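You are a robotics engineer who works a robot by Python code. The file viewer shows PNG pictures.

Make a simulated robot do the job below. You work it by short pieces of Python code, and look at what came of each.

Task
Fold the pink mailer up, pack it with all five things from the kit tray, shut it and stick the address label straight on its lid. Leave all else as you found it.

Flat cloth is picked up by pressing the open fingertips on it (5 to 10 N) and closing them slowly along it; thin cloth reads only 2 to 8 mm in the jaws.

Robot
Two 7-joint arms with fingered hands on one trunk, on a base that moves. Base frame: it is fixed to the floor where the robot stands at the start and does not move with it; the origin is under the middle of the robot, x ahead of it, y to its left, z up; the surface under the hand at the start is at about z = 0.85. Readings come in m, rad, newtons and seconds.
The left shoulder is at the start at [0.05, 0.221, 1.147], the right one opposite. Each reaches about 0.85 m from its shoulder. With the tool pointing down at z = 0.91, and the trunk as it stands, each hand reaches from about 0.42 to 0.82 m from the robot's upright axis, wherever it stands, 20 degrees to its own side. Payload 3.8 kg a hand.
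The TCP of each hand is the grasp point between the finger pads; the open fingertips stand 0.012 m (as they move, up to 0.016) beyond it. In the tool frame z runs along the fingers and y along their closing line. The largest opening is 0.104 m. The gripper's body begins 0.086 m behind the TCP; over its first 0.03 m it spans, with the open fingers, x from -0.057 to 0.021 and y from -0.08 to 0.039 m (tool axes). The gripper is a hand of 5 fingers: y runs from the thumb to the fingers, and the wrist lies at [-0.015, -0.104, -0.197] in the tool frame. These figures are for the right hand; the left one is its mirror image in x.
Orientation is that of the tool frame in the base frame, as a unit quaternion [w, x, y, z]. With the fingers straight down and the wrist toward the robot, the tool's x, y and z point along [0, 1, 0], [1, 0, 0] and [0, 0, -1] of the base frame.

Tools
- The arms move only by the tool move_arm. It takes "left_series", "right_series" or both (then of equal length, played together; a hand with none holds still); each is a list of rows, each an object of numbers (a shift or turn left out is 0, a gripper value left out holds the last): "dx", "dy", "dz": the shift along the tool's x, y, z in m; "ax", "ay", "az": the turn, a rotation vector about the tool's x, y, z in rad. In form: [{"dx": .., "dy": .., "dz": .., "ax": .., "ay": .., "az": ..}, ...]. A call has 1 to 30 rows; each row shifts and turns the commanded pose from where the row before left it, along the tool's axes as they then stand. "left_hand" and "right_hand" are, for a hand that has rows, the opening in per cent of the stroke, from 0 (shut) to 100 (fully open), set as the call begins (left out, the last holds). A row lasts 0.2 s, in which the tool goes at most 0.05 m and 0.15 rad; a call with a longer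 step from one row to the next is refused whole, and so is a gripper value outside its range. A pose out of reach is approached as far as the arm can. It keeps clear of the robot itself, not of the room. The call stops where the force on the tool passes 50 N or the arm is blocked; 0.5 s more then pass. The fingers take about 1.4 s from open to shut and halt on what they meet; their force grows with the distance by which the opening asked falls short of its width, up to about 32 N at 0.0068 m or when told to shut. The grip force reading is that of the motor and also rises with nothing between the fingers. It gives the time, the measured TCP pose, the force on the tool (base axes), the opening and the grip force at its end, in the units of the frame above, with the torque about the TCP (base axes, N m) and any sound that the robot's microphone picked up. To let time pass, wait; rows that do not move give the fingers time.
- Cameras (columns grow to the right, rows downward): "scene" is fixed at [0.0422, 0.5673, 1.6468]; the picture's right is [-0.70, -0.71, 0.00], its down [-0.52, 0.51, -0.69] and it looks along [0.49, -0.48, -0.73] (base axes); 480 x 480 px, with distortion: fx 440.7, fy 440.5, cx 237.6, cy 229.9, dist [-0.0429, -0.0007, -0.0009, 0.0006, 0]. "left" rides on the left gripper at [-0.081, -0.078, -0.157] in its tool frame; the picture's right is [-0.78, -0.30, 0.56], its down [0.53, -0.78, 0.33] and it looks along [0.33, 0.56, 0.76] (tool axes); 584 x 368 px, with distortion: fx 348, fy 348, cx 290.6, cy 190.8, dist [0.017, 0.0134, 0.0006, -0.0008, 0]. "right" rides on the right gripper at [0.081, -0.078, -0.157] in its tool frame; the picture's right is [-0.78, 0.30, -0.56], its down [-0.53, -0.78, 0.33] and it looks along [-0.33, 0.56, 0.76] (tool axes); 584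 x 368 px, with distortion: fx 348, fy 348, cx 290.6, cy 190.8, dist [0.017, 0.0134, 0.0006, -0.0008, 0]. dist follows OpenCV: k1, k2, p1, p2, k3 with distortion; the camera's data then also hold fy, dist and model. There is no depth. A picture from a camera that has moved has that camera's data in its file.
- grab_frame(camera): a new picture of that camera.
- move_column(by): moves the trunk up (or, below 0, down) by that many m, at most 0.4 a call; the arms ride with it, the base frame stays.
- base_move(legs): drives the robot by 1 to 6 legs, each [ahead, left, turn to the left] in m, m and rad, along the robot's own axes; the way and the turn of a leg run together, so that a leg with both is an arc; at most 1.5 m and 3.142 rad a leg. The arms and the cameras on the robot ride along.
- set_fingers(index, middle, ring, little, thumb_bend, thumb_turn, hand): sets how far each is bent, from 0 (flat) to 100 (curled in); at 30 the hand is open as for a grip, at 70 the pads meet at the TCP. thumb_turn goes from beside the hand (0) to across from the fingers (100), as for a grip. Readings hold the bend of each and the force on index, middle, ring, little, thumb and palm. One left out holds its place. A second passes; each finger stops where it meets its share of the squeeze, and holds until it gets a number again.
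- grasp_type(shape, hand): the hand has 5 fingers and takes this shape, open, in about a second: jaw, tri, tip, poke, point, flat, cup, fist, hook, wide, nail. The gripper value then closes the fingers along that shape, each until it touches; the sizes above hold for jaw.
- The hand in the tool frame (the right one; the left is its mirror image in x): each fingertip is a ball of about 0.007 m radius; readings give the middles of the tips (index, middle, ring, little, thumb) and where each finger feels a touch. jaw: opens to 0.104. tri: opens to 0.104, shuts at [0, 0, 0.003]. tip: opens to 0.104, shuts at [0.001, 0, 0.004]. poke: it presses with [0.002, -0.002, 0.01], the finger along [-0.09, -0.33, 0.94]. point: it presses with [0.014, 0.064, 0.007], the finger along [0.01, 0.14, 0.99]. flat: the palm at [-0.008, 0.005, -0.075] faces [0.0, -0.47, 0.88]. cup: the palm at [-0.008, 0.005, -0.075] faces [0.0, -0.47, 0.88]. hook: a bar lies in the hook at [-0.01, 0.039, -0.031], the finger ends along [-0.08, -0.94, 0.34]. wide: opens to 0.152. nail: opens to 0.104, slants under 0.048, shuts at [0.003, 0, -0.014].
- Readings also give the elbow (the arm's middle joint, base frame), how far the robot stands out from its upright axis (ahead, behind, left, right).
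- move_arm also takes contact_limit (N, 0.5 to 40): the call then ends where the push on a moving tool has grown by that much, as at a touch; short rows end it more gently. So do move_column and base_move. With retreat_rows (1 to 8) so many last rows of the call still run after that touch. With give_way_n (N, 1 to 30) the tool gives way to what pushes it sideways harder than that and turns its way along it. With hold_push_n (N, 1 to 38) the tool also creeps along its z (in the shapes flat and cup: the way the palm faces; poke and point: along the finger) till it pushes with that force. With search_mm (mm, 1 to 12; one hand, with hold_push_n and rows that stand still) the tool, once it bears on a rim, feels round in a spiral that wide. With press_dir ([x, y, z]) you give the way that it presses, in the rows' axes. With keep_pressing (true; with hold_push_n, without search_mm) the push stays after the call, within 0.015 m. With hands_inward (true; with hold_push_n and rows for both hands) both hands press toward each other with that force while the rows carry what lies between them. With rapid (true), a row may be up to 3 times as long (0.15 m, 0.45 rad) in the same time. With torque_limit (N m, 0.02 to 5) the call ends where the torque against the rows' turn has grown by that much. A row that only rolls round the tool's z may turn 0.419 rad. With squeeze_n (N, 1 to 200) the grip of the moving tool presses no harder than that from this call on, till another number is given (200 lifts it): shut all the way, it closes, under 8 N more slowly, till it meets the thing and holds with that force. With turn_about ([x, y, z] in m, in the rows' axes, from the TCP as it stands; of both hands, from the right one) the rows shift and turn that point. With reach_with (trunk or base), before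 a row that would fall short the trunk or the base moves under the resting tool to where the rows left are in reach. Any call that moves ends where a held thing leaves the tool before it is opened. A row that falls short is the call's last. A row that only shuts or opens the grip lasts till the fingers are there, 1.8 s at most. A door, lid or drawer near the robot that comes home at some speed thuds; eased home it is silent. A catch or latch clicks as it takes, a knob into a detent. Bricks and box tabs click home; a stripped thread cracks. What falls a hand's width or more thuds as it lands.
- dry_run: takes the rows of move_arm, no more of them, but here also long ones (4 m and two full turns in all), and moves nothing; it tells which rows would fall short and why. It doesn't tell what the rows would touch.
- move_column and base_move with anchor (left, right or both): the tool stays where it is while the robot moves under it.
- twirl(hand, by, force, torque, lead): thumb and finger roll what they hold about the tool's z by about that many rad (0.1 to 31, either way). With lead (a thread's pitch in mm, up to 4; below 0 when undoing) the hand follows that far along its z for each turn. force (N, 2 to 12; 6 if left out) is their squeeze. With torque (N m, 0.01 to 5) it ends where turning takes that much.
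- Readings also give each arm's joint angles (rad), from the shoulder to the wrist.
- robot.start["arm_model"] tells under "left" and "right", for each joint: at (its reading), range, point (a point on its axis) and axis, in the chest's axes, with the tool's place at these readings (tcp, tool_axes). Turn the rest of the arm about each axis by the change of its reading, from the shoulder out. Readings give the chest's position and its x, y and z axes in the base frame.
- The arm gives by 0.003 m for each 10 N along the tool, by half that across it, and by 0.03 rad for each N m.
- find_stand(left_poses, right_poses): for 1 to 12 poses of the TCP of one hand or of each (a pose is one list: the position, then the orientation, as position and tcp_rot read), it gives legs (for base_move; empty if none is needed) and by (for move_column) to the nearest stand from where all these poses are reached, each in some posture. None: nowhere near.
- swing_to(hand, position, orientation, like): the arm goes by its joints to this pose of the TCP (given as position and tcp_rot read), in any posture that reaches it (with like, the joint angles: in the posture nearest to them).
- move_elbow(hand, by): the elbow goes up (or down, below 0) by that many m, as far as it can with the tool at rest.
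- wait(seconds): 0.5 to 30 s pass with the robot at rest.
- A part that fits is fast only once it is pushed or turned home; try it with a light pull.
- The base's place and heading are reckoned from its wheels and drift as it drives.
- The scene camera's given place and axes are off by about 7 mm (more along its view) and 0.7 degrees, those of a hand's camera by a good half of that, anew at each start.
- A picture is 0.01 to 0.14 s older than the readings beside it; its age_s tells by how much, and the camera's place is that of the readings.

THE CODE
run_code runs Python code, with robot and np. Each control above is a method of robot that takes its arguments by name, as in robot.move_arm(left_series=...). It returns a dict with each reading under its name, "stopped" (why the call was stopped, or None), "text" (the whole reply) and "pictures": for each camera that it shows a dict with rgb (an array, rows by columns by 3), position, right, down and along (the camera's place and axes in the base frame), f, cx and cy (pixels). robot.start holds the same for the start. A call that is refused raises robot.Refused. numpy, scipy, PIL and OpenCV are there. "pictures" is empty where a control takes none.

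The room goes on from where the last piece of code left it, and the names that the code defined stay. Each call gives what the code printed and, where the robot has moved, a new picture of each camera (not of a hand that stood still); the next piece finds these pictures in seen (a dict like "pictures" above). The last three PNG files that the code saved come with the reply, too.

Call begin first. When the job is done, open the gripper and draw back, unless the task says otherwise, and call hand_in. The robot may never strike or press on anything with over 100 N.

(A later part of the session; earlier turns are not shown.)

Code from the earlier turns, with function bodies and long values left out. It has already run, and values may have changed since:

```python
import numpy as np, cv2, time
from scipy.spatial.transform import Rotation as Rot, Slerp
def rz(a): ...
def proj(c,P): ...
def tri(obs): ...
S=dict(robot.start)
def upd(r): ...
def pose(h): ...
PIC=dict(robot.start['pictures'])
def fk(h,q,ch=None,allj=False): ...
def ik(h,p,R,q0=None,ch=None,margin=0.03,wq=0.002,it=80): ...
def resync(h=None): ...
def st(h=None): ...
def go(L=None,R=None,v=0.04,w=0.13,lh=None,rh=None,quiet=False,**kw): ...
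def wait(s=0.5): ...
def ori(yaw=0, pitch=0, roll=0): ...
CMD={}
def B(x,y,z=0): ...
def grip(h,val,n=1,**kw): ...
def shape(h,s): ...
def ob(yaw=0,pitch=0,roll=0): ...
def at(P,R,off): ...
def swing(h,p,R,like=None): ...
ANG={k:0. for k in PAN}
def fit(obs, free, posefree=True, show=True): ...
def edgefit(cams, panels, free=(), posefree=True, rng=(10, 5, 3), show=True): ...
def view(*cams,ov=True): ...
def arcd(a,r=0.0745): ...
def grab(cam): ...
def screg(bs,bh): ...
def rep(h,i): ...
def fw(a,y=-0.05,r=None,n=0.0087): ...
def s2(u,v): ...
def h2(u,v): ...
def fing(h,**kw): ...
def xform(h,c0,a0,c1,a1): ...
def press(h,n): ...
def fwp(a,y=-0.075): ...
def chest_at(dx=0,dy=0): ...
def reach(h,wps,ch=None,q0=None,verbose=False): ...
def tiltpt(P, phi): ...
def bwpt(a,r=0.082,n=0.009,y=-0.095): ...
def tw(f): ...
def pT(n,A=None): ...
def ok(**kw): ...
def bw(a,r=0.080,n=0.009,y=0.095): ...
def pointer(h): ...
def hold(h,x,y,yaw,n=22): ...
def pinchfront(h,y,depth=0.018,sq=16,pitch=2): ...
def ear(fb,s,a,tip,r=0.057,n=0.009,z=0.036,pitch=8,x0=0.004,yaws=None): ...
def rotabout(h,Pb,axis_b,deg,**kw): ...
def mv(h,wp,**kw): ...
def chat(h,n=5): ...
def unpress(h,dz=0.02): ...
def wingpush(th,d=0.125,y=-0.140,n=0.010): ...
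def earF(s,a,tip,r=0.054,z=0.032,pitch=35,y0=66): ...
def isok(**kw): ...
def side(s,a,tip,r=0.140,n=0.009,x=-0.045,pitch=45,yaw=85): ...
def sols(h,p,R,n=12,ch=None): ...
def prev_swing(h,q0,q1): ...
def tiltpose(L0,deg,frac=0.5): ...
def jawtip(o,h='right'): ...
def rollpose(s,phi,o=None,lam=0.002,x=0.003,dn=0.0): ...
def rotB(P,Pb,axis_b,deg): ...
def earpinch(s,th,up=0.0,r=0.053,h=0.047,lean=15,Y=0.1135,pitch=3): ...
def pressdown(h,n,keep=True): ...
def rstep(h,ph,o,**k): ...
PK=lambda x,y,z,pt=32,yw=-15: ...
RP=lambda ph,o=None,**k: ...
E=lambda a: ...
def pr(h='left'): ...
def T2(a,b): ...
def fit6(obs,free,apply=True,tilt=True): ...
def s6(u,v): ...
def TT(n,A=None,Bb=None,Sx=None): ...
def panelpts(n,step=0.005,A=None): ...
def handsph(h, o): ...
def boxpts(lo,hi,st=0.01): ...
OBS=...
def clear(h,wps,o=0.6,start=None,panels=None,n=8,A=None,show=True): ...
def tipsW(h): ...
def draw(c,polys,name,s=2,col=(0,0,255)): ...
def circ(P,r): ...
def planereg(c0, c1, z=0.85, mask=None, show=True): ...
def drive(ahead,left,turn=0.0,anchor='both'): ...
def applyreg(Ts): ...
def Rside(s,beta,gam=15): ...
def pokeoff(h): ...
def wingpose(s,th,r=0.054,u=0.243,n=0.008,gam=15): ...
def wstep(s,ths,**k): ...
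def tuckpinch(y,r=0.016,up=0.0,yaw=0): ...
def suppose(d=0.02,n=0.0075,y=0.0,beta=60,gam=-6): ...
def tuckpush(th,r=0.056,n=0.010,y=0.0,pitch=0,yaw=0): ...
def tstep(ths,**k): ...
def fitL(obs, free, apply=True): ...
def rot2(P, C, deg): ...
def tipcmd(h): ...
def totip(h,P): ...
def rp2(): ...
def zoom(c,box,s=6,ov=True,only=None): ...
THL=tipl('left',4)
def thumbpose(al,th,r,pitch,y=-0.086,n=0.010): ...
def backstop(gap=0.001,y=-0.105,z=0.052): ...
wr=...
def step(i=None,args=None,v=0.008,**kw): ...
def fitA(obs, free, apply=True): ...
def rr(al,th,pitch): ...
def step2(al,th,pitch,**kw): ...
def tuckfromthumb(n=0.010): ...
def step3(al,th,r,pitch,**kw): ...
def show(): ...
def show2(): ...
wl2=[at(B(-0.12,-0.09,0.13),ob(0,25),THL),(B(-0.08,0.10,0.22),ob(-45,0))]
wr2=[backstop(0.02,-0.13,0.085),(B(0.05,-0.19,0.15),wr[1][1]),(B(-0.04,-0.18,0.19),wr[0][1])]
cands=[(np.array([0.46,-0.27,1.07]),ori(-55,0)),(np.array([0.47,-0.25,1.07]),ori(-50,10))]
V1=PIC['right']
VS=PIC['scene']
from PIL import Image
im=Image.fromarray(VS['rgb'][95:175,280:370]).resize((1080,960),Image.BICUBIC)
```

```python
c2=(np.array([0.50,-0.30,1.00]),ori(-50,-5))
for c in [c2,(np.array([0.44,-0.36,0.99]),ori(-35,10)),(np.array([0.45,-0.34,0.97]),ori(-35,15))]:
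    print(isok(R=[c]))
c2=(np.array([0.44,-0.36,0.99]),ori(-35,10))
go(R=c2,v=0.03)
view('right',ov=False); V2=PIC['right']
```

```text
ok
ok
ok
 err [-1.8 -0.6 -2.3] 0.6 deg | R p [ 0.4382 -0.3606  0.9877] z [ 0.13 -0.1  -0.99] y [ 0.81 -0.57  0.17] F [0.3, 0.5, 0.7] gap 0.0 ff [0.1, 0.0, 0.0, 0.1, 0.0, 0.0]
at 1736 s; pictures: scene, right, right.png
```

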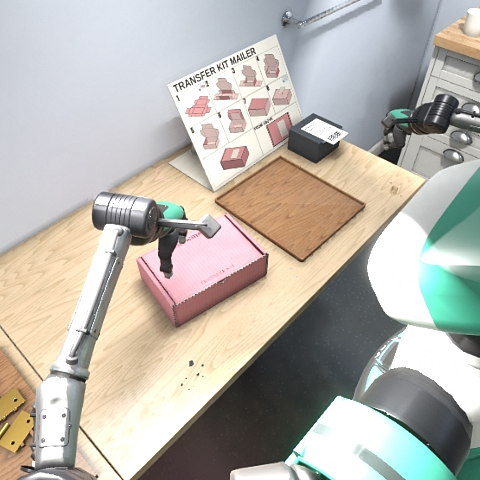

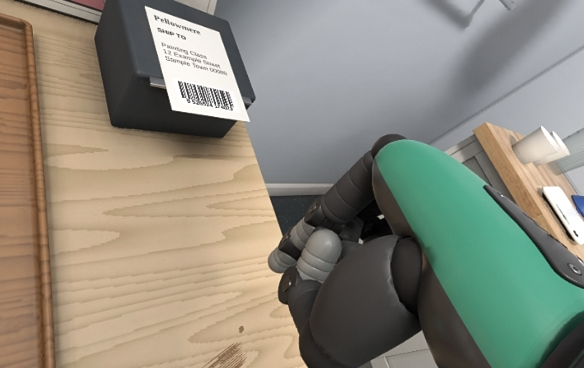

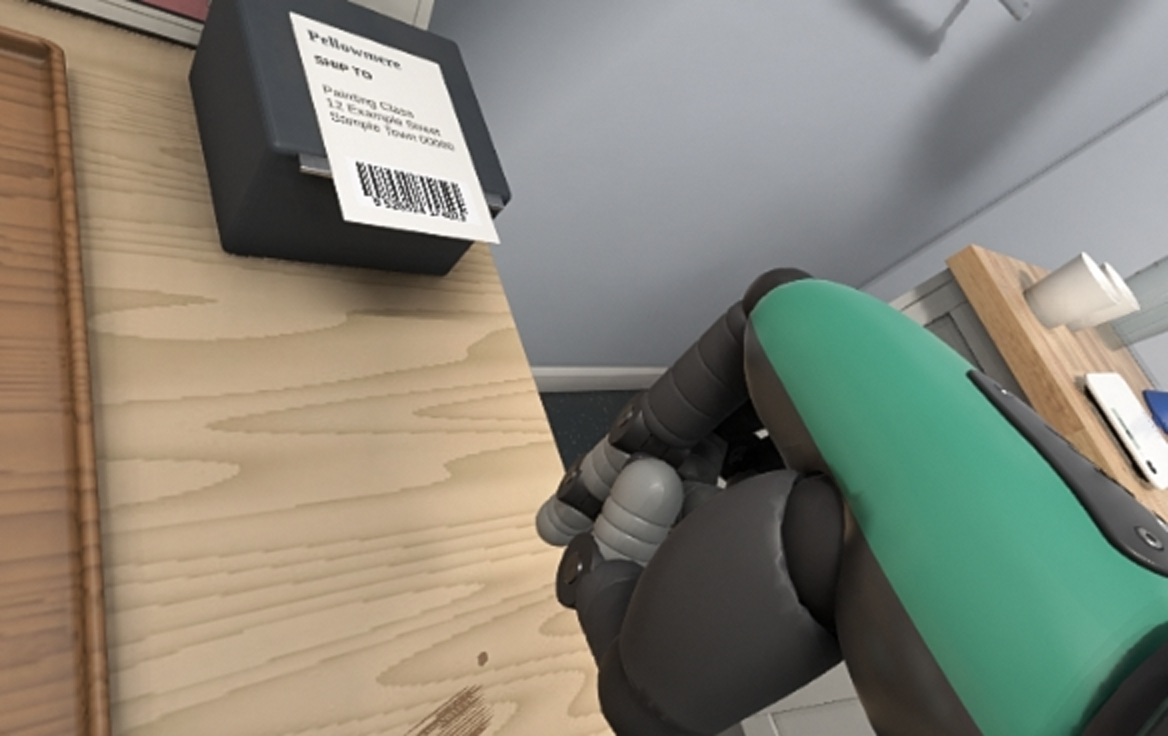

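```python
def s3(u,v): return (280+(u+0.5)/12-0.5,95+(v+0.5)/12-0.5)
pts={'far-left':[(V1,h2(287,81)),(V2,h2(289,12)),(VS,s3(245,407))],
'far-right':[(V1,h2(411,70)),(V2,h2(439,64)),(VS,s3(440,275))],
'near-left':[(V1,h2(399,276)),(V2,h2(344,221)),(VS,s3(643,602))],
'near-right':[(V1,h2(508,240)),(V2,h2(499,243)),(VS,s3(826,457))],
'disp top near-left':[(V1,h2(328,230)),(V2,h2(274,150)),(VS,s3(470,585))],
'disp top near-right':[(V1,h2(502,188)),(V2,h2(511,195)),(VS,s3(748,380))],
'disp bot near-left':[(V1,h2(295,293)),(V2,h2(224,252)),(VS,s3(435,820))],
'disp top far-right':[(V1,h2(415,32)),(V2,h2(457,42)),(VS,s3(400,212))],
'bar left':[(V1,h2(352,241)),(V2,h2(301,171))]}
LC={}
for k,o in pts.items():
    P,e=tri(o); P2,e2=tri(o[:2]); LC[k]=P
    print(k,P.round(4),np.round(e,1),'| hand only',P2.round(4),np.round(e2,1))
print('len',np.linalg.norm(LC['far-left']-LC['near-left']),np.linalg.norm(LC['far-right']-LC['near-right']),'wid',np.linalg.norm(LC['far-left']-LC['far-right']),np.linalg.norm(LC['near-left']-LC['near-right']))
st(); print(S['robot x, y, heading'], S['trunk travel left (down, up)'], S['chest position'])
```

```text
far-left [ 0.7114 -0.3469  0.9168] [4.5 2.5 0.9] | hand only [ 0.701  -0.3425  0.9267] [1.2 1.4]
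far-right [ 0.712  -0.4237  0.9199] [3.3 1.4 0.9] | hand only [ 0.7033 -0.418   0.928 ] [0.9 1. ]
near-left [ 0.5936 -0.3517  0.917 ] [3.6 1.4 1.1] | hand only [ 0.5879 -0.3479  0.9257] [1.  1.3]
near-right [ 0.5954 -0.4269  0.9209] [3.  0.6 1.2] | hand only [ 0.5907 -0.4226  0.9277] [0.9 1.1]
disp top near-left [ 0.6276 -0.3297  0.914 ] [3.4 1.1 0.9] | hand only [ 0.622  -0.3272  0.9205] [1.  1.3]
disp top near-right [ 0.6297 -0.4444  0.9191] [3.4 1.8 1.6] | hand only [ 0.6222 -0.4379  0.9286] [0.3 0.3]
disp bot near-left [ 0.6248 -0.3282  0.8459] [3.8 1.4 1.2] | hand only [ 0.6181 -0.3253  0.8553] [1.4 1.8]
disp top far-right [ 0.7396 -0.4429  0.9179] [3.4 1.6 1. ] | hand only [ 0.7292 -0.4361  0.927 ] [0.7 0.8]
bar left [ 0.6136 -0.3362  0.921 ] [0.8 1.1] | hand only [ 0.6136 -0.3362  0.921 ] [0.8 1.1]
len 0.11788912083670638 0.11663868791903431 wid 0.07685040024447788 0.07533029981126582
L p [0.4807 0.2969 1.0734] z [ 0.01 -0.   -1.  ] y [ 0.6  -0.8   0.01] F [0.6, 0.7, -0.3] gap 0.0643 ff [0.1, 0.0, 0.0, 0.0, 0.0, 0.0]
R p [ 0.4382 -0.3606  0.9877] z [ 0.13 -0.1  -0.99] y [ 0.81 -0.57  0.17] F [0.3, 0.5, 0.7] gap 0.0 ff [0.1, 0.0, 0.0, 0.1, 0.0, 0.0]
[-0.0073, 0.1928, 0.031] [-0.226, 0.23] [0.005, 0.1942, 1.1539]
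at 1736 s; pictures: none, as the robot has not moved
```

```python
am=robot.start['arm_model']
q=np.array(S['right_joint angles'])
print(fk('right',q)); r_=ik('right',*pose('right'),q0=q); print(r_)
print(S['chest axes'])
import dis
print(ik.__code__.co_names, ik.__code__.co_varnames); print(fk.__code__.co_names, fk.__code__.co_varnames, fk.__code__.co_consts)
print(len(fk('right',q,allj=True)), fk('right',q,allj=True))
```

```text
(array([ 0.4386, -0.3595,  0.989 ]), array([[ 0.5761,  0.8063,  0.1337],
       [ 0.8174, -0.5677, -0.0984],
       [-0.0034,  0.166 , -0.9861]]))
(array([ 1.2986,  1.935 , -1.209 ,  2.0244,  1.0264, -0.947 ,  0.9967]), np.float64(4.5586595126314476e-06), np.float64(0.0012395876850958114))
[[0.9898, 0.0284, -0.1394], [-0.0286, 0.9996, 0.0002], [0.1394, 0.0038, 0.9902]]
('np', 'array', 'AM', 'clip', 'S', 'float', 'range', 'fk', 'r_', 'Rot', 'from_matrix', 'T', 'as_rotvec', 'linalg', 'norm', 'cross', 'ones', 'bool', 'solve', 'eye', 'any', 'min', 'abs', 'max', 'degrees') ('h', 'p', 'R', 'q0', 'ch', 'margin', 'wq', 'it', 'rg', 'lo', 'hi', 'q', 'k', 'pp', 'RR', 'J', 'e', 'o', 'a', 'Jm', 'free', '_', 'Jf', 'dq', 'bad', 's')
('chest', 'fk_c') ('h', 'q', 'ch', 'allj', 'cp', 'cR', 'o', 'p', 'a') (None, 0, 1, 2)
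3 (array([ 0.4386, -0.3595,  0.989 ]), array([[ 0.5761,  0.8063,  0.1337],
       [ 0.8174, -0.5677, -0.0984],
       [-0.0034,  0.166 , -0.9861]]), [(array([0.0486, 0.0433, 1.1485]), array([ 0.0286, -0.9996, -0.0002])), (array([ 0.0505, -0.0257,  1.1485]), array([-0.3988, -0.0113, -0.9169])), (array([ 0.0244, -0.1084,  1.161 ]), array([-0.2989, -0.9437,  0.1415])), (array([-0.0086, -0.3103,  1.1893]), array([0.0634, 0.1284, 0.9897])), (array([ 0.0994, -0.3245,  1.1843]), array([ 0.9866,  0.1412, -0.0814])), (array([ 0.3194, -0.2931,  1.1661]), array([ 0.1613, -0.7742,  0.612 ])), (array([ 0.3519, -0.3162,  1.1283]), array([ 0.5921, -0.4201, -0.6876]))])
at 1736 s; pictures: none, as the robot has not moved
```

```python
def Rup(yaw,down=0,roll=0):
    # thumb on top: tool z along azimuth yaw, pitched down by `down`
    d=np.radians(down); z=np.array([np.cos(d),0,-np.sin(d)]); y=np.array([-np.sin(d),0,-np.cos(d)])
    return rz(yaw)@np.array([np.cross(y,z),y,z]).T@Rot.from_euler('z',roll,degrees=True).as_matrix()
rng=np.random.default_rng(0)
RG=np.array(am['right']['range'])
def sols(h,p,R,shift=(0,0,0),n=14):
    out=[]
    for i in range(n):
        q0=rng.uniform(np.array(am[h]['range'])[:,0]*0.7,np.array(am[h]['range'])[:,1]*0.7)
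        q,e,m=ik(h,np.array(p)-np.array(shift),R,q0=q0)
        if e<0.001 and m<0.3:
            rg=np.array(am[h]['range']); mar=np.minimum(q-rg[:,0],rg[:,1]-q).min()
            el=fk(h,q,allj=True)[2][3][0]+np.array(shift)
            out.append((round(float(mar),2),q.round(2),el.round(2)))
    out.sort(key=lambda a:-a[0]); return out
Pd=np.array([0.605,-0.388,0.921])
for dy in (0,-0.15,-0.3):
    o=sols('right',Pd,Rup(2),(0,dy,0)); print('disp dy',dy,len(o)); [print('  ',a) for a in o[:4]]
Pb=B(-0.048,0,0.105)
for dy in (0,0.1,0.2):
    o=sols('right',Pb,Rup(-9,14),(0,dy,0)); print('box dy',dy,len(o)); [print('  ',a) for a in o[:4]]
```

```text
disp dy 0 10
   (1.14, array([ 0.3 ,  1.43, -0.37,  1.37, -1.38,  0.44, -0.36]), array([ 0.09, -0.31,  1.1 ]))
   (0.95, array([ 0.22,  0.96,  0.24,  1.37, -1.91,  0.86, -0.41]), array([ 0.1 , -0.27,  0.99]))
   (0.77, array([ 0.32,  0.78,  0.39,  1.37, -2.09,  1.02, -0.5 ]), array([ 0.12, -0.24,  0.96]))
   (0.63, array([ 0.71,  0.3 ,  0.86,  1.37,  0.47, -1.38,  2.24]), array([ 0.22, -0.13,  0.93]))
disp dy -0.15 11
   (0.58, array([-0.57,  1.82,  0.22,  1.82,  0.56, -0.3 , -1.86]), array([ 0.13, -0.45,  1.19]))
   (0.48, array([ 0.16,  0.75,  0.19,  1.82, -2.39,  0.97,  0.03]), array([ 0.09, -0.38,  0.94]))
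   (0.46, array([-0.5 ,  2.11, -0.04,  1.82, -0.16, -0.24, -0.89]), array([ 0.17, -0.42,  1.25]))
   (0.44, array([ 0.46,  0.07,  0.59,  1.82,  0.39, -1.34,  2.57]), array([ 0.17, -0.21,  0.88]))
disp dy -0.3 8
   (0.49, array([ 1.35,  1.26, -1.54,  2.02,  0.44, -0.81, -1.9 ]), array([ 0.17, -0.59,  1.11]))
   (0.49, array([ 0.55,  1.08, -0.62,  2.02,  0.44, -0.94, -2.27]), array([ 0.14, -0.57,  1.02]))
   (0.16, array([ 0.55,  1.08, -0.62,  2.02, -2.7 ,  0.94,  0.88]), array([ 0.14, -0.57,  1.02]))
   (0.12, array([ 0.33,  0.81, -0.28,  2.02, -2.74,  1.05,  0.59]), array([ 0.12, -0.53,  0.95]))
box dy 0 7
   (0.53, array([ 1.99,  0.29, -1.93,  1.99,  1.05, -1.44, -1.16]), array([ 0.33, -0.07,  1.22]))
   (0.52, array([ 2.1 ,  0.24, -2.02,  1.99,  1.12, -1.35, -1.11]), array([ 0.32, -0.06,  1.25]))
   (0.17, array([ 1.37,  0.35, -1.4 ,  1.99, -2.53,  1.83,  1.62]), array([ 0.32, -0.09,  1.06]))
   (0.13, array([ 0.46, -0.24, -0.68,  1.99,  2.62,  1.88,  0.61]), array([0.16, 0.07, 0.89]))
box dy 0.1 8
   (0.29, array([ 2.31,  0.49, -2.26,  2.22,  1.07, -1.17, -1.12]), array([ 0.29, -0.04,  1.28]))
   (0.18, array([ 2.45,  0.37, -2.39,  2.22,  1.13, -1.03, -1.04]), array([ 0.27, -0.01,  1.32]))
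   (0.16, array([ 1.07,  0.63, -1.09,  2.22, -2.67,  1.85,  1.36]), array([ 0.26, -0.07,  1.01]))
   (0.13, array([ 0.27, -0.27, -0.42,  2.22, -0.56, -1.79, -2.87]), array([0.11, 0.17, 0.88]))
box dy 0.2 10
   (0.16, array([ 0.53,  0.68, -0.49,  2.36,  0.33, -1.81, -2.22]), array([0.17, 0.01, 0.94]))
   (0.16, array([ 1.28,  1.09, -1.28,  2.36, -2.44,  1.53,  1.41]), array([ 0.21, -0.07,  1.09]))
   (0.16, array([ 2.15,  1.02, -2.17,  2.36,  0.87, -1.26, -1.46]), array([ 0.22, -0.06,  1.21]))
   (0.16, array([ 1.67,  1.1 , -1.68,  2.36,  0.78, -1.42, -1.62]), array([ 0.21, -0.07,  1.14]))
at 1736 s; pictures: none, as the robot has not moved
```

```python
qd=np.array([0.3,1.43,-0.37,1.37,-1.38,0.44,-0.36])
def follow(h,q,p0,R0,p1,R1,n=12):
    rv=Rot.from_matrix(R0.T@R1).as_rotvec()
    for t in np.linspace(0,1,n+1)[1:]:
        q,e,m=ik(h,p0+(p1-p0)*t,R0@Rot.from_rotvec(rv*t).as_matrix(),q0=q)
    return q,e,m
for dx in (0,-0.08,-0.15):
  for dy in (0.1,0.2,0.3):
    q,e,m=follow('right',qd,Pd,Rup(2),Pb-np.array([dx,dy,0]),Rup(-9,14))
    print(dx,dy,q.round(2),round(e,4),round(m,2),'margin',np.minimum(q-RG[:,0],RG[:,1]-q).min().round(2),'elbow',(fk('right',q,allj=True)[2][3][0]+[dx,dy,0]).round(2))
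print(S['stands out'])
```

```text
0 0.1 [ 0.87  0.52 -0.92  2.22 -2.83  1.91  1.19] 0.0 0.0 margin 0.03 elbow [ 0.24 -0.05  0.96]
0 0.2 [ 0.69  0.85 -0.67  2.36 -2.67  1.73  1.1 ] 0.0 0.0 margin 0.16 elbow [ 0.18 -0.03  0.99]
0 0.3 [ 0.43  1.3  -0.38  2.37 -2.4   1.37  1.08] 0.0 0.01 margin 0.14 elbow [ 0.11 -0.    1.07]
-0.08 0.1 [ 0.94  0.44 -0.86  1.94 -2.83  1.77  1.05] 0.0 0.0 margin 0.03 elbow [ 0.18 -0.02  0.97]
-0.08 0.2 [ 0.84  0.73 -0.71  2.06 -2.66  1.64  0.98] 0.0 0.0 margin 0.2 elbow [ 0.14 -0.    0.99]
-0.08 0.3 [ 0.71  1.03 -0.54  2.07 -2.47  1.43  0.88] 0.0 0.0 margin 0.4 elbow [0.09 0.04 1.02]
-0.15 0.1 [ 1.05  0.36 -0.86  1.65 -2.8   1.63  0.96] 0.0 0.0 margin 0.06 elbow [ 0.14 -0.    0.99]
-0.15 0.2 [ 0.98  0.62 -0.75  1.76 -2.67  1.54  0.87] 0.0 0.0 margin 0.2 elbow [0.11 0.03 1.  ]
-0.15 0.3 [ 0.9   0.85 -0.64  1.78 -2.5   1.4   0.75] 0.0 0.0 margin 0.36 elbow [0.07 0.07 1.02]
[0.559, 0.368, 0.506, 0.621]
at 1736 s; pictures: none, as the robot has not moved
```

```python
up=(np.array([0.44,-0.33,1.12]),ori(-30,15))
print(isok(R=[up]))
go(R=up,v=0.04)
shape('right','jaw'); grip('right',25,1)
Pp=np.array([0.52,-0.39,1.08])
q1,e,m=ik('right',Pp,Rup(2),q0=qd); print(q1.round(2),e,m)
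o=sols('right',Pp,Rup(2)); [print('  ',a) for a in o[:6]]
print(S['right_joint angles'])
```

```text
ok
 err [-1.6  1.2 -1.6] 0.6 deg | R p [ 0.4384 -0.3288  1.1184] z [ 0.22 -0.13 -0.97] y [ 0.83 -0.49  0.26] F [0.0, -0.5, 0.4] gap 0.0 ff [0.1, 0.1, 0.0, 0.1, 0.0, 0.0]
[ 0.66  2.07 -0.82  1.72 -0.71  0.42 -0.56] 2.6784821385244393e-05 0.00529530895798946
   (0.79, array([-0.26,  1.13,  0.88,  1.72, -1.76,  1.14, -0.21]), array([ 0.04, -0.3 ,  1.05]))
   (0.68, array([ 1.41,  1.89, -1.25,  1.72, -1.28,  0.68, -0.24]), array([ 0.  , -0.31,  1.18]))
   (0.58, array([ 0.9 ,  1.98, -0.93,  1.72, -0.99,  0.51, -0.38]), array([ 0.01, -0.3 ,  1.23]))
   (0.43, array([ 2.03,  0.03,  1.7 ,  1.72, -0.96, -1.57,  1.34]), array([ 0.33, -0.06,  1.24]))
   (0.35, array([ 0.4 ,  2.21, -0.75,  1.72, -0.12,  0.34, -1.01]), array([ 0.04, -0.27,  1.31]))
   (0.33, array([ 0.53,  0.64,  0.78,  1.72, -2.33,  1.68, -0.49]), array([ 0.16, -0.21,  0.95]))
[1.421, 1.918, -0.935, 2.058, 1.201, -1.182, 0.806]
at 1740 s; pictures: scene, right
```

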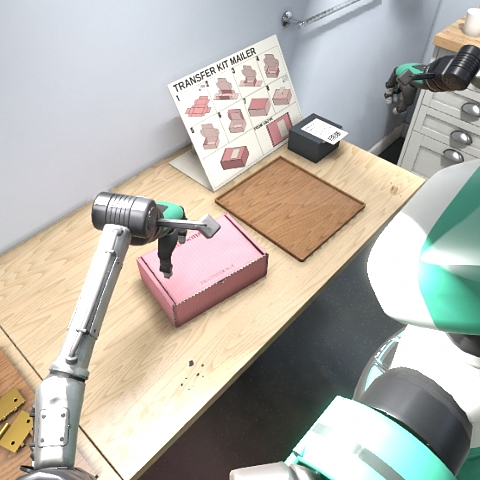

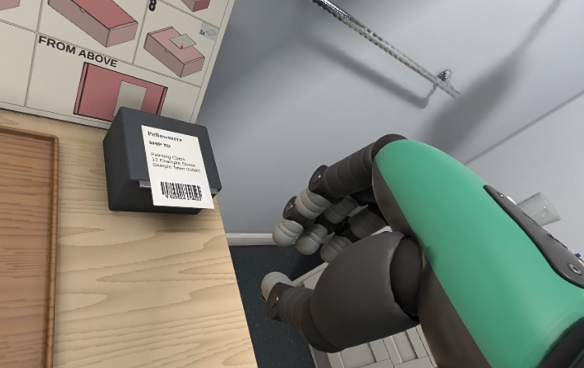

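```python
V3=grab('right')
im=cv2.resize(V3['rgb'][0:135,20:230],None,fx=6,fy=6,interpolation=cv2.INTER_CUBIC); Image.fromarray(im).save('a.png')
im=cv2.resize(VS['rgb'][70:175,205:310],None,fx=10,fy=10,interpolation=cv2.INTER_CUBIC); Image.fromarray(im).save('b.png')
```

```text
at 1740 s; pictures: a.png, b.png
```

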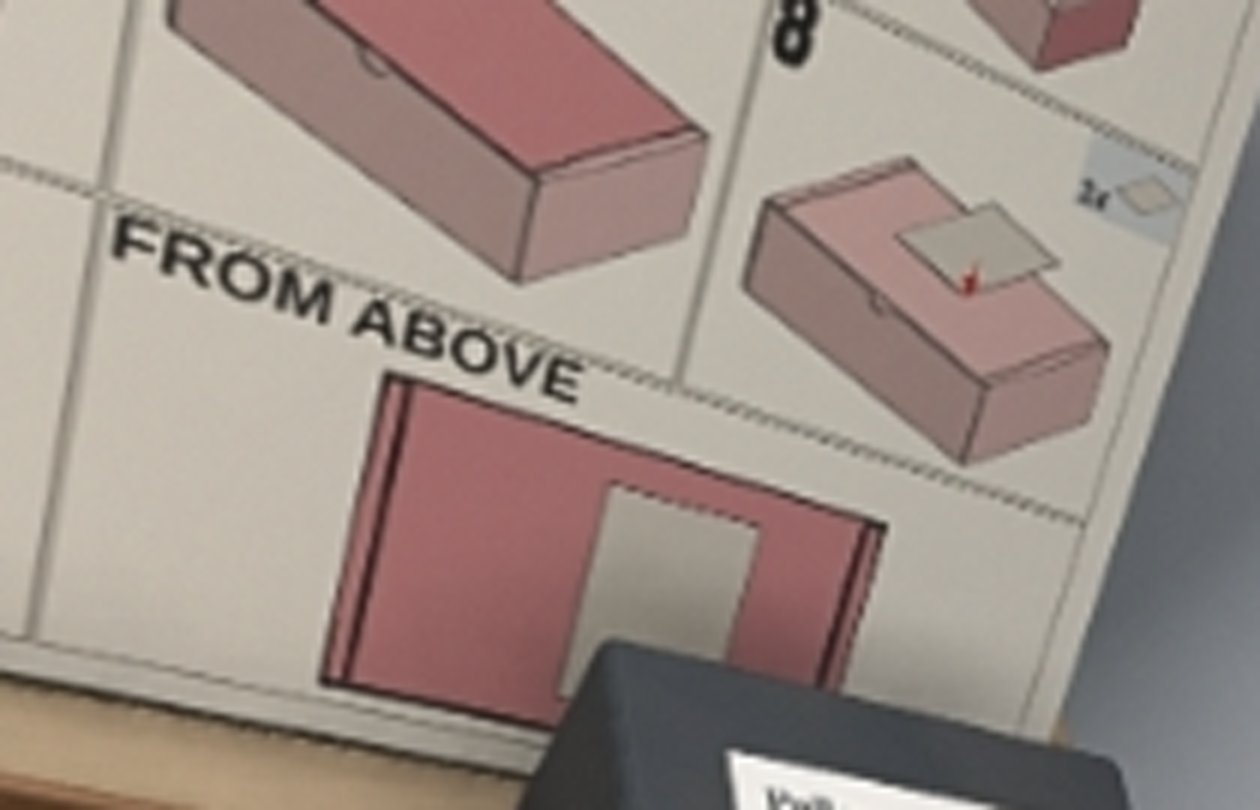

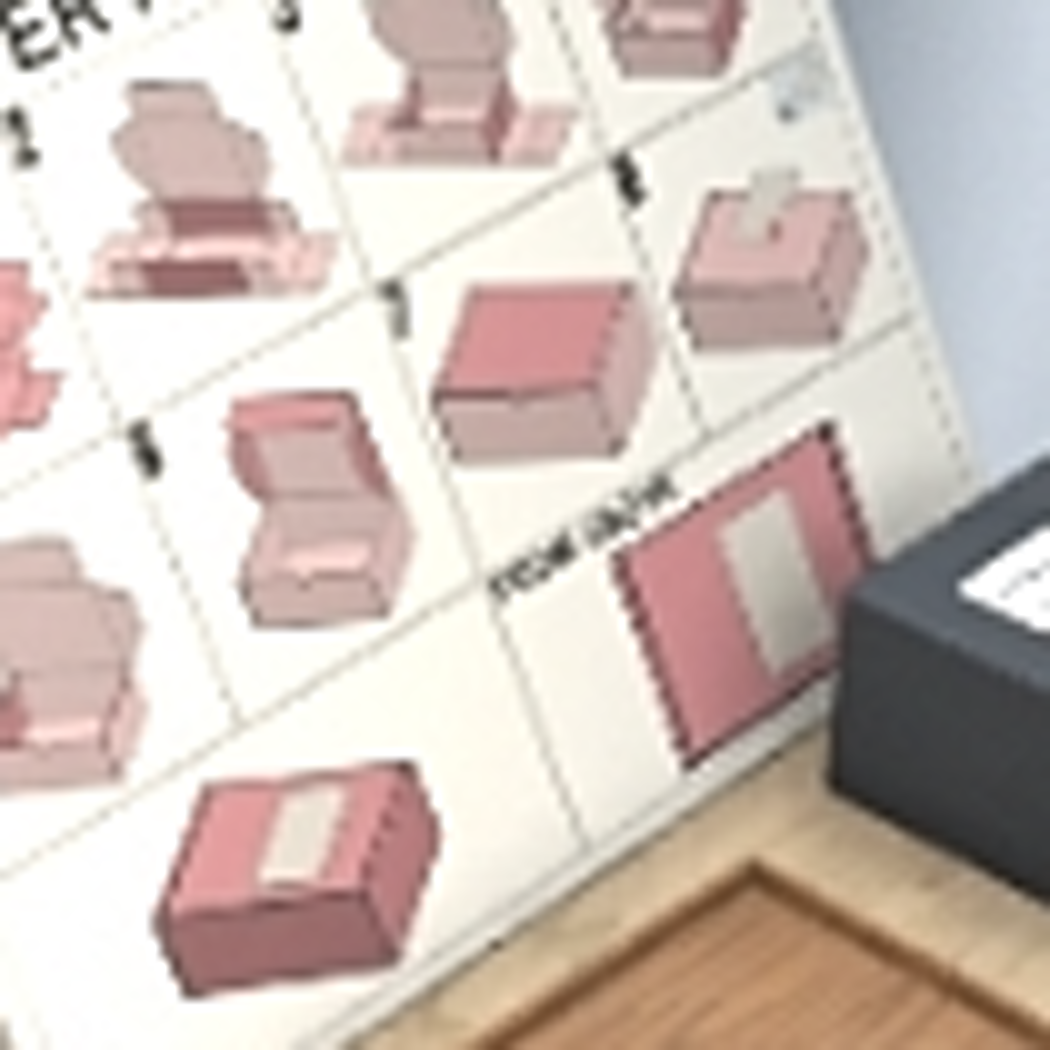

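```python
H_=lambda p: np.r_[p,1.0]
l1=np.cross(H_((887,522)),H_((843,695))); l2=np.cross(H_((320,685)),H_((555,728))); br=np.cross(l1,l2); br=br[:2]/br[2]
Hm=cv2.getPerspectiveTransform(np.float32([(388,372),(887,522),br,(320,685)]),np.float32([(0.078,0.119),(0.078,-0.119),(-0.078,-0.119),(-0.078,0.119)]))
print(cv2.perspectiveTransform(np.float32([[(611,483),(760,523),(557,694),(727,655)]]),Hm).round(4))
like=ik('right',Pp,Rup(2),q0=np.array([0.2,1.4,0.2,1.72,-1.5,0.9,-0.2]))[0]; print(like.round(2))
swing('right',Pp,Rup(2),like=[float(a) for a in like])
st('right'); print(S['right_joint angles'],S['right_elbow'])
view('right',ov=False)
```

```text
[[[ 0.056   0.0197]
  [ 0.0572 -0.0537]
  [-0.0597  0.0217]
  [-0.0192 -0.0534]]]
[-0.13  1.08  0.83  1.72 -1.81  1.2  -0.23]
swing err [-0.3  0.8 -0.7] [1.625, 1.904, -1.251, 1.735, -1.314, 0.836, -0.22]
R p [ 0.5197 -0.3892  1.0793] z [1.   0.04 0.  ] y [ 0.  0. -1.] F [-0.3, 0.4, 0.1] gap 0.0255 ff [0.0, 0.0, 0.0, 0.0, 0.0, 0.0]
[1.625, 1.904, -1.251, 1.735, -1.314, 0.836, -0.22] [0.0064, -0.3131, 1.1213]
at 1745 s; pictures: scene, right, right.png
```

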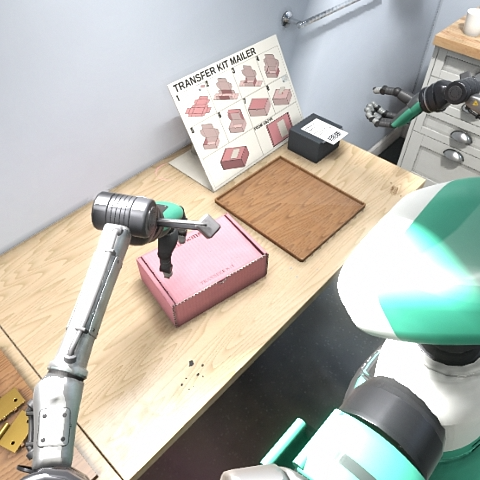

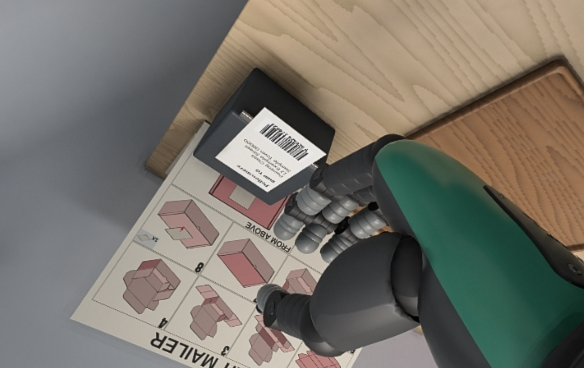

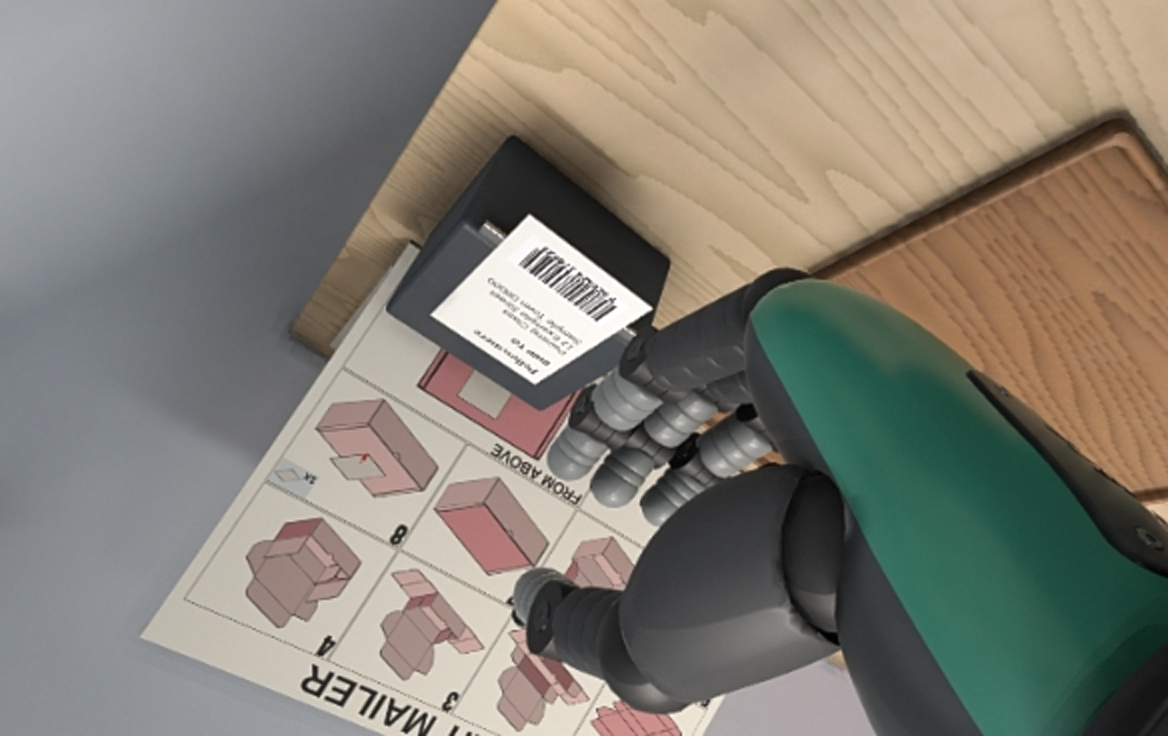

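```python
V4=PIC['right']
w=[(np.array([0.535,-0.389,0.99]),Rup(2)),(np.array([0.545,-0.390,0.93]),Rup(2))]
print(isok(R=w))
go(R=w[0],v=0.03); wait(0.6); V5=grab('right')
go(R=w[1],v=0.015); wait(0.6); V6=grab('right')
print(S['right_joint angles'],S['right_elbow']); print(np.round(tipsW('right'),4))
view('right',ov=False)
Image.fromarray(cv2.resize(V5['rgb'],None,fx=2,fy=2,interpolation=cv2.INTER_CUBIC)).save('a.png')
```

```text
ok
 err [ 0.2  0.5 -2.3] 0.4 deg | R p [ 0.5352 -0.3885  0.9877] z [ 1.    0.04 -0.  ] y [ 0. -0. -1.] F [0.0, 0.1, -0.2] gap 0.0255 ff [0.0, 0.0, 0.0, 0.0, 0.1, 0.0]
 err [-0.8 -0.5  0.2] 0.3 deg | R p [ 0.5442 -0.3905  0.9302] z [ 1.    0.04 -0.  ] y [-0. -0. -1.] F [-0.1, -0.4, 0.0] gap 0.0255 ff [0.0, 0.0, 0.1, 0.1, 0.1, 0.0]
[1.45, 1.78, -1.578, 1.646, -1.204, 0.375, -0.4] [0.0354, -0.3182, 1.1297]
[[ 0.5474 -0.3961  0.9096]
 [ 0.5463 -0.3789  0.9102]
 [ 0.5424 -0.3633  0.9089]
 [ 0.5299 -0.3497  0.9071]
 [ 0.5467 -0.3898  0.9516]]
at 1749 s; pictures: scene, right, right.png, a.png
```

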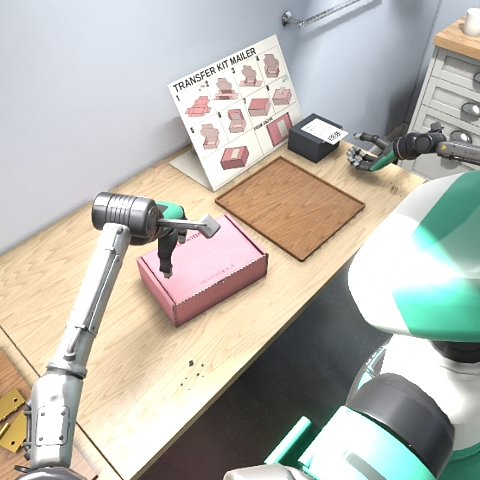

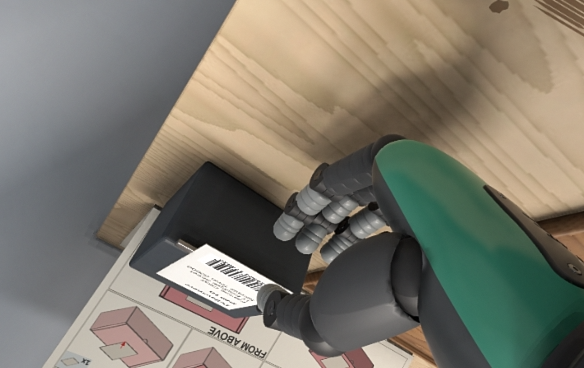

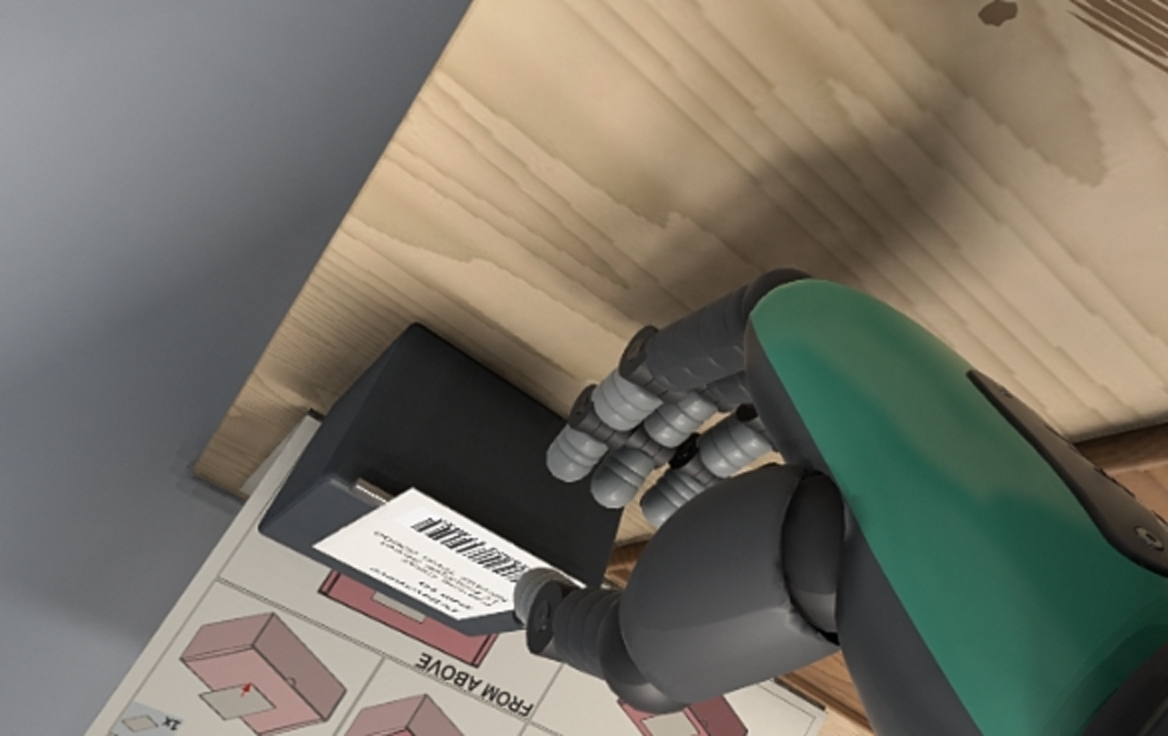

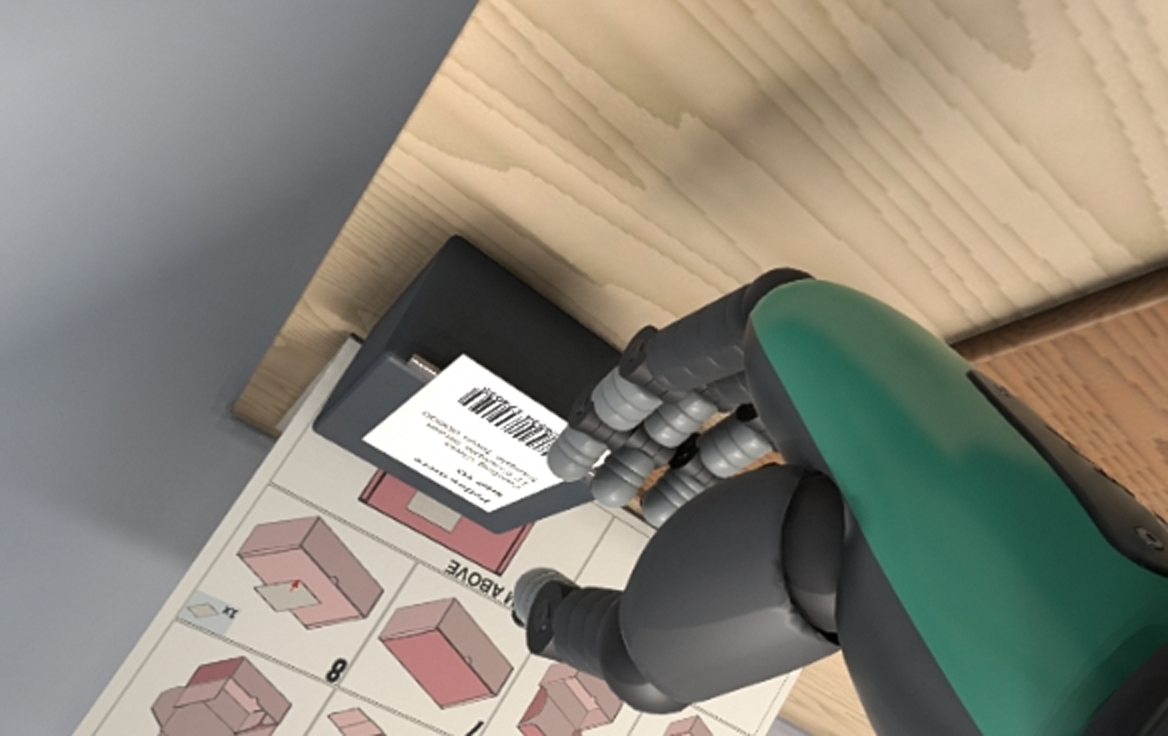

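```python
pts2={'near-right':[(V4,h2(529,214)),(V5,h2(463,354)),(V6,h2(412,488))],
'far-right':[(V4,h2(431,315)),(V5,h2(362,438)),(V6,h2(313,546))],
'far-left':[(V4,h2(535,385)),(V5,h2(489,513)),(V6,h2(459,620))],
'near-left':[(V4,h2(653,308)),(V6,h2(586,585))],
'bar right':[(V4,h2(486,221)),(V5,h2(414,353)),(V6,h2(359,479))],
'disp bottom':[(V4,h2(513,135)),(V5,h2(456,235)),(V6,h2(416,323))]}
LC2={}
for k,o in pts2.items():
    P,e=tri(o); LC2[k]=P
    s=''
    if k in pts:
        P3,e3=tri(o+pts[k]); s=str(P3.round(4))+str(np.round(e3,1))
    print(k,P.round(4),np.round(e,1),s)
d=LC2['far-right']-LC2['near-right']; print(np.linalg.norm(d),np.degrees(np.arctan2(d[1],d[0])))
d=LC2['far-left']-LC2['far-right']; print(np.linalg.norm(d),np.degrees(np.arctan2(d[1],d[0])))
# camera check on own fingertips
T=np.array(tipsW('right')); print(((proj(V6,T)+0.5)*2-0.5).round(0))
```

```text
near-right [ 0.5912 -0.4219  0.9244] [0.8 0.5 1.4] [ 0.5923 -0.4222  0.9245][0.6 1.5 2.5 3.1 1.5 1.4]
far-right [ 0.7061 -0.4172  0.9242] [0.5 0.9 1.4] [ 0.7065 -0.4178  0.9246][0.3 1.  2.2 3.4 1.4 1.3]
far-left [ 0.7031 -0.3405  0.9248] [0.7 0.4 1.3] [ 0.7043 -0.3408  0.9242][0.2 0.3 2.1 4.8 2.4 1.8]
near-left [ 0.5912 -0.3463  0.9223] [1.8 2.5] [ 0.5904 -0.3473  0.9224][2.3 2.  3.5 1.5 1.5]
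bar right [ 0.6166 -0.4326  0.9208] [0.8 1.  1.7] 
disp bottom [ 0.6266 -0.4407  0.85  ] [0.7 0.4 1.3] 
0.11503781224201566 2.345213729272704
0.07670792034893531 92.26422337537402
[[567. 456.]
 [611. 486.]
 [658. 505.]
 [720. 515.]
 [538. 602.]]
at 1749 s; pictures: none, as the robot has not moved
```

```python
r=upd(robot.move_elbow(hand='right',by=-0.08)); resync(); print(S['right_joint angles'],S['right_elbow'])
yawL=2.3
E0=np.array([0.5897,-0.3837,0.9238]); ex=rz(yawL)@np.array([1,0,0.])
PINCH=np.array([-0.002,-0.0005,0.0035])
gp=at(E0+0.011*ex,Rup(yawL),PINCH); pre=at(E0-0.012*ex,Rup(yawL),PINCH)
print(gp[0],isok(R=[pre,gp]))
go(R=pre,v=0.01); wait(0.5)
Va=grab('right')
go(R=gp,v=0.004,contact_limit=2); wait(0.5)
print(np.round(tipsW('right'),4)); st('right'); print(S['right_joint angles'])
view('right',ov=False)
LAB=np.array([E0+rz(yawL)@np.array(v) for v in [(0,-0.0382,0),(0.115,-0.0382,0),(0.115,0.0382,0),(0,0.0382,0)]])
draw(PIC['right'],[LAB],'right.png')
```

```text
[1.45, 1.78, -1.578, 1.646, -1.204, 0.375, -0.4] [0.0354, -0.3182, 1.1297]
[ 0.5973 -0.3854  0.9233] ok
 err [ 1.8  1.4 -1.3] 0.3 deg | R p [ 0.5761 -0.3849  0.922 ] z [ 1.    0.04 -0.  ] y [-0. -0. -1.] F [-0.8, -0.7, 0.5] gap 0.0255 ff [0.0, 0.0, 0.1, 0.0, 0.0, 0.1]
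 err [ 2.5 -0.7 -2.5] 0.1 deg | R p [ 0.5998 -0.3861  0.9208] z [ 1.    0.04 -0.  ] y [-0. -0. -1.] F [0.0, 0.0, -0.2] gap 0.0255 ff [0.0, 0.0, 0.0, 0.0, 0.0, 0.0]
[[ 0.6038 -0.392   0.9   ]
 [ 0.6027 -0.3749  0.9005]
 [ 0.5988 -0.3592  0.8993]
 [ 0.5863 -0.3456  0.8975]
 [ 0.6031 -0.3857  0.942 ]]
R p [ 0.5997 -0.3859  0.9209] z [ 1.    0.04 -0.  ] y [-0. -0. -1.] F [0.1, -0.5, -0.2] gap 0.0255 ff [0.0, 0.0, 0.0, 0.0, 0.0, 0.1]
[1.429, 1.571, -1.567, 1.447, -1.229, 0.372, -0.372]
at 1754 s; pictures: scene, right, right.png
```

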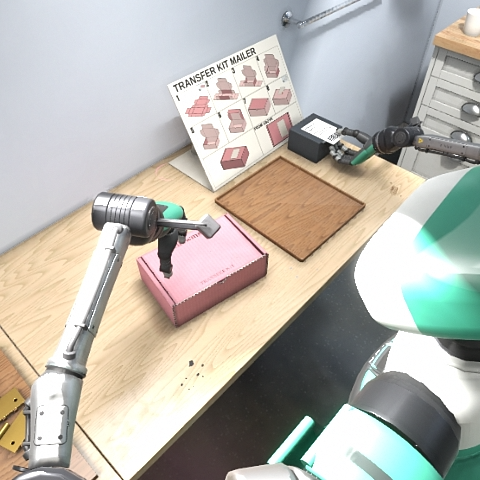

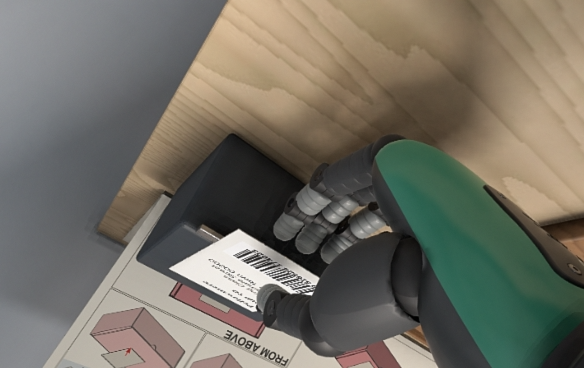

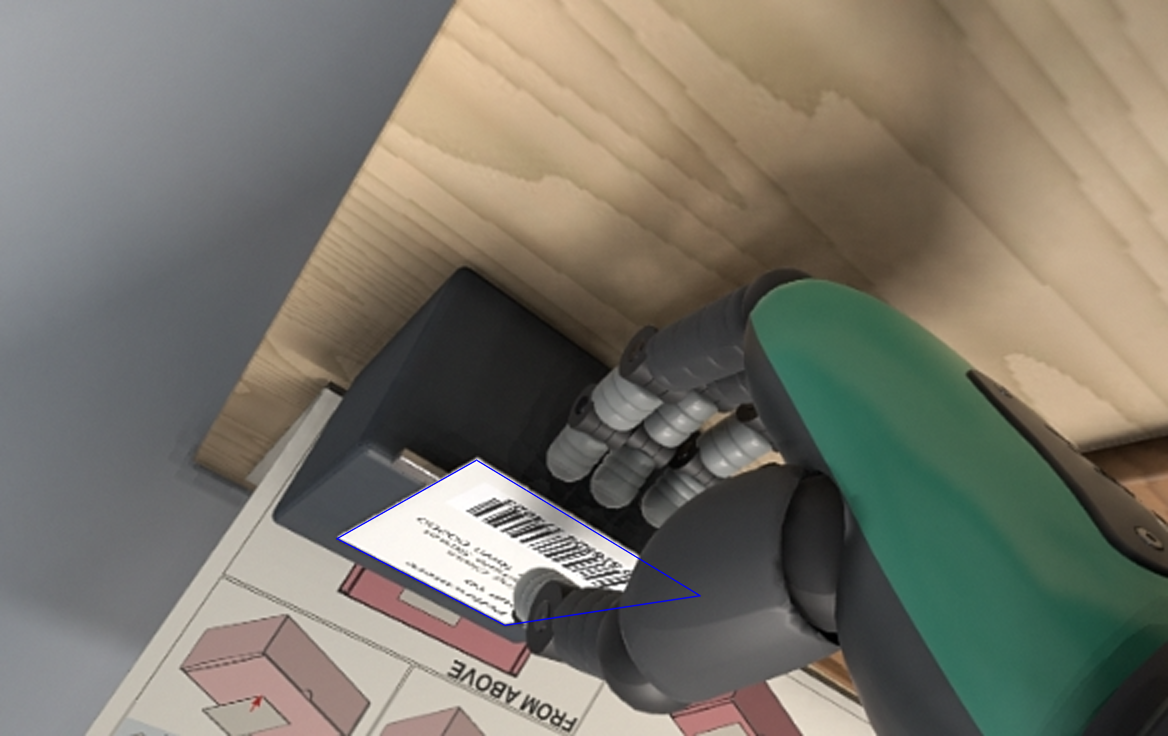

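```python
def settle(h,p,R,n=3,tol=0.0008):
    for i in range(n):
        e=np.array(p)-pose(h)[0]
        if np.linalg.norm(e)<tol: break
        c=CMD[h]; go(**{h[0].upper():(c[0]+e*0.8,R)},v=0.002,quiet=True); wait(0.5)
    print('settled',((pose(h)[0]-p)*1000).round(1))
settle('right',gp[0]+np.array([0.0008,0,0.0005]),gp[1])
grip('right',10,3,squeeze_n=7); st('right'); print(np.round(tipsW('right'),4))
grip('right',0,5,squeeze_n=7); wait(0.6); st('right'); print(np.round(tipsW('right'),4)); print(S['right_touch'])
view('right',ov=False); draw(PIC['right'],[LAB],'right.png')
```

```text
settled [ 1.  -1.6 -0.2]
R p [ 0.5991 -0.387   0.9237] z [ 1.    0.04 -0.  ] y [-0. -0. -1.] F [0.4, 0.1, 0.3] gap 0.011 ff [0.1, 0.0, 0.1, 0.0, 0.1, 0.0]
[[ 0.6029 -0.3937  0.9129]
 [ 0.6024 -0.3758  0.9113]
 [ 0.5976 -0.3607  0.9104]
 [ 0.5853 -0.3449  0.9086]
 [ 0.6017 -0.3877  0.937 ]]
R p [ 0.5992 -0.387   0.924 ] z [ 1.    0.04 -0.  ] y [-0.   -0.01 -1.  ] F [0.0, 0.7, 0.8] gap 0.0003 ff [1.6, 0.8, 2.3, 0.1, 5.8, 0.0]
[[ 0.6025 -0.3934  0.9202]
 [ 0.6012 -0.3755  0.9195]
 [ 0.5988 -0.3604  0.9199]
 [ 0.5859 -0.3445  0.9206]
 [ 0.6022 -0.3866  0.9311]]
[[0.0056, -0.0015, 0.0026], [-0.0106, -0.0008, 0.0027], [-0.0262, -0.0003, 0.0003], None, [-0.0001, -0.0022, 0.0027]]
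at 1761 s; pictures: scene, right, right.png
```

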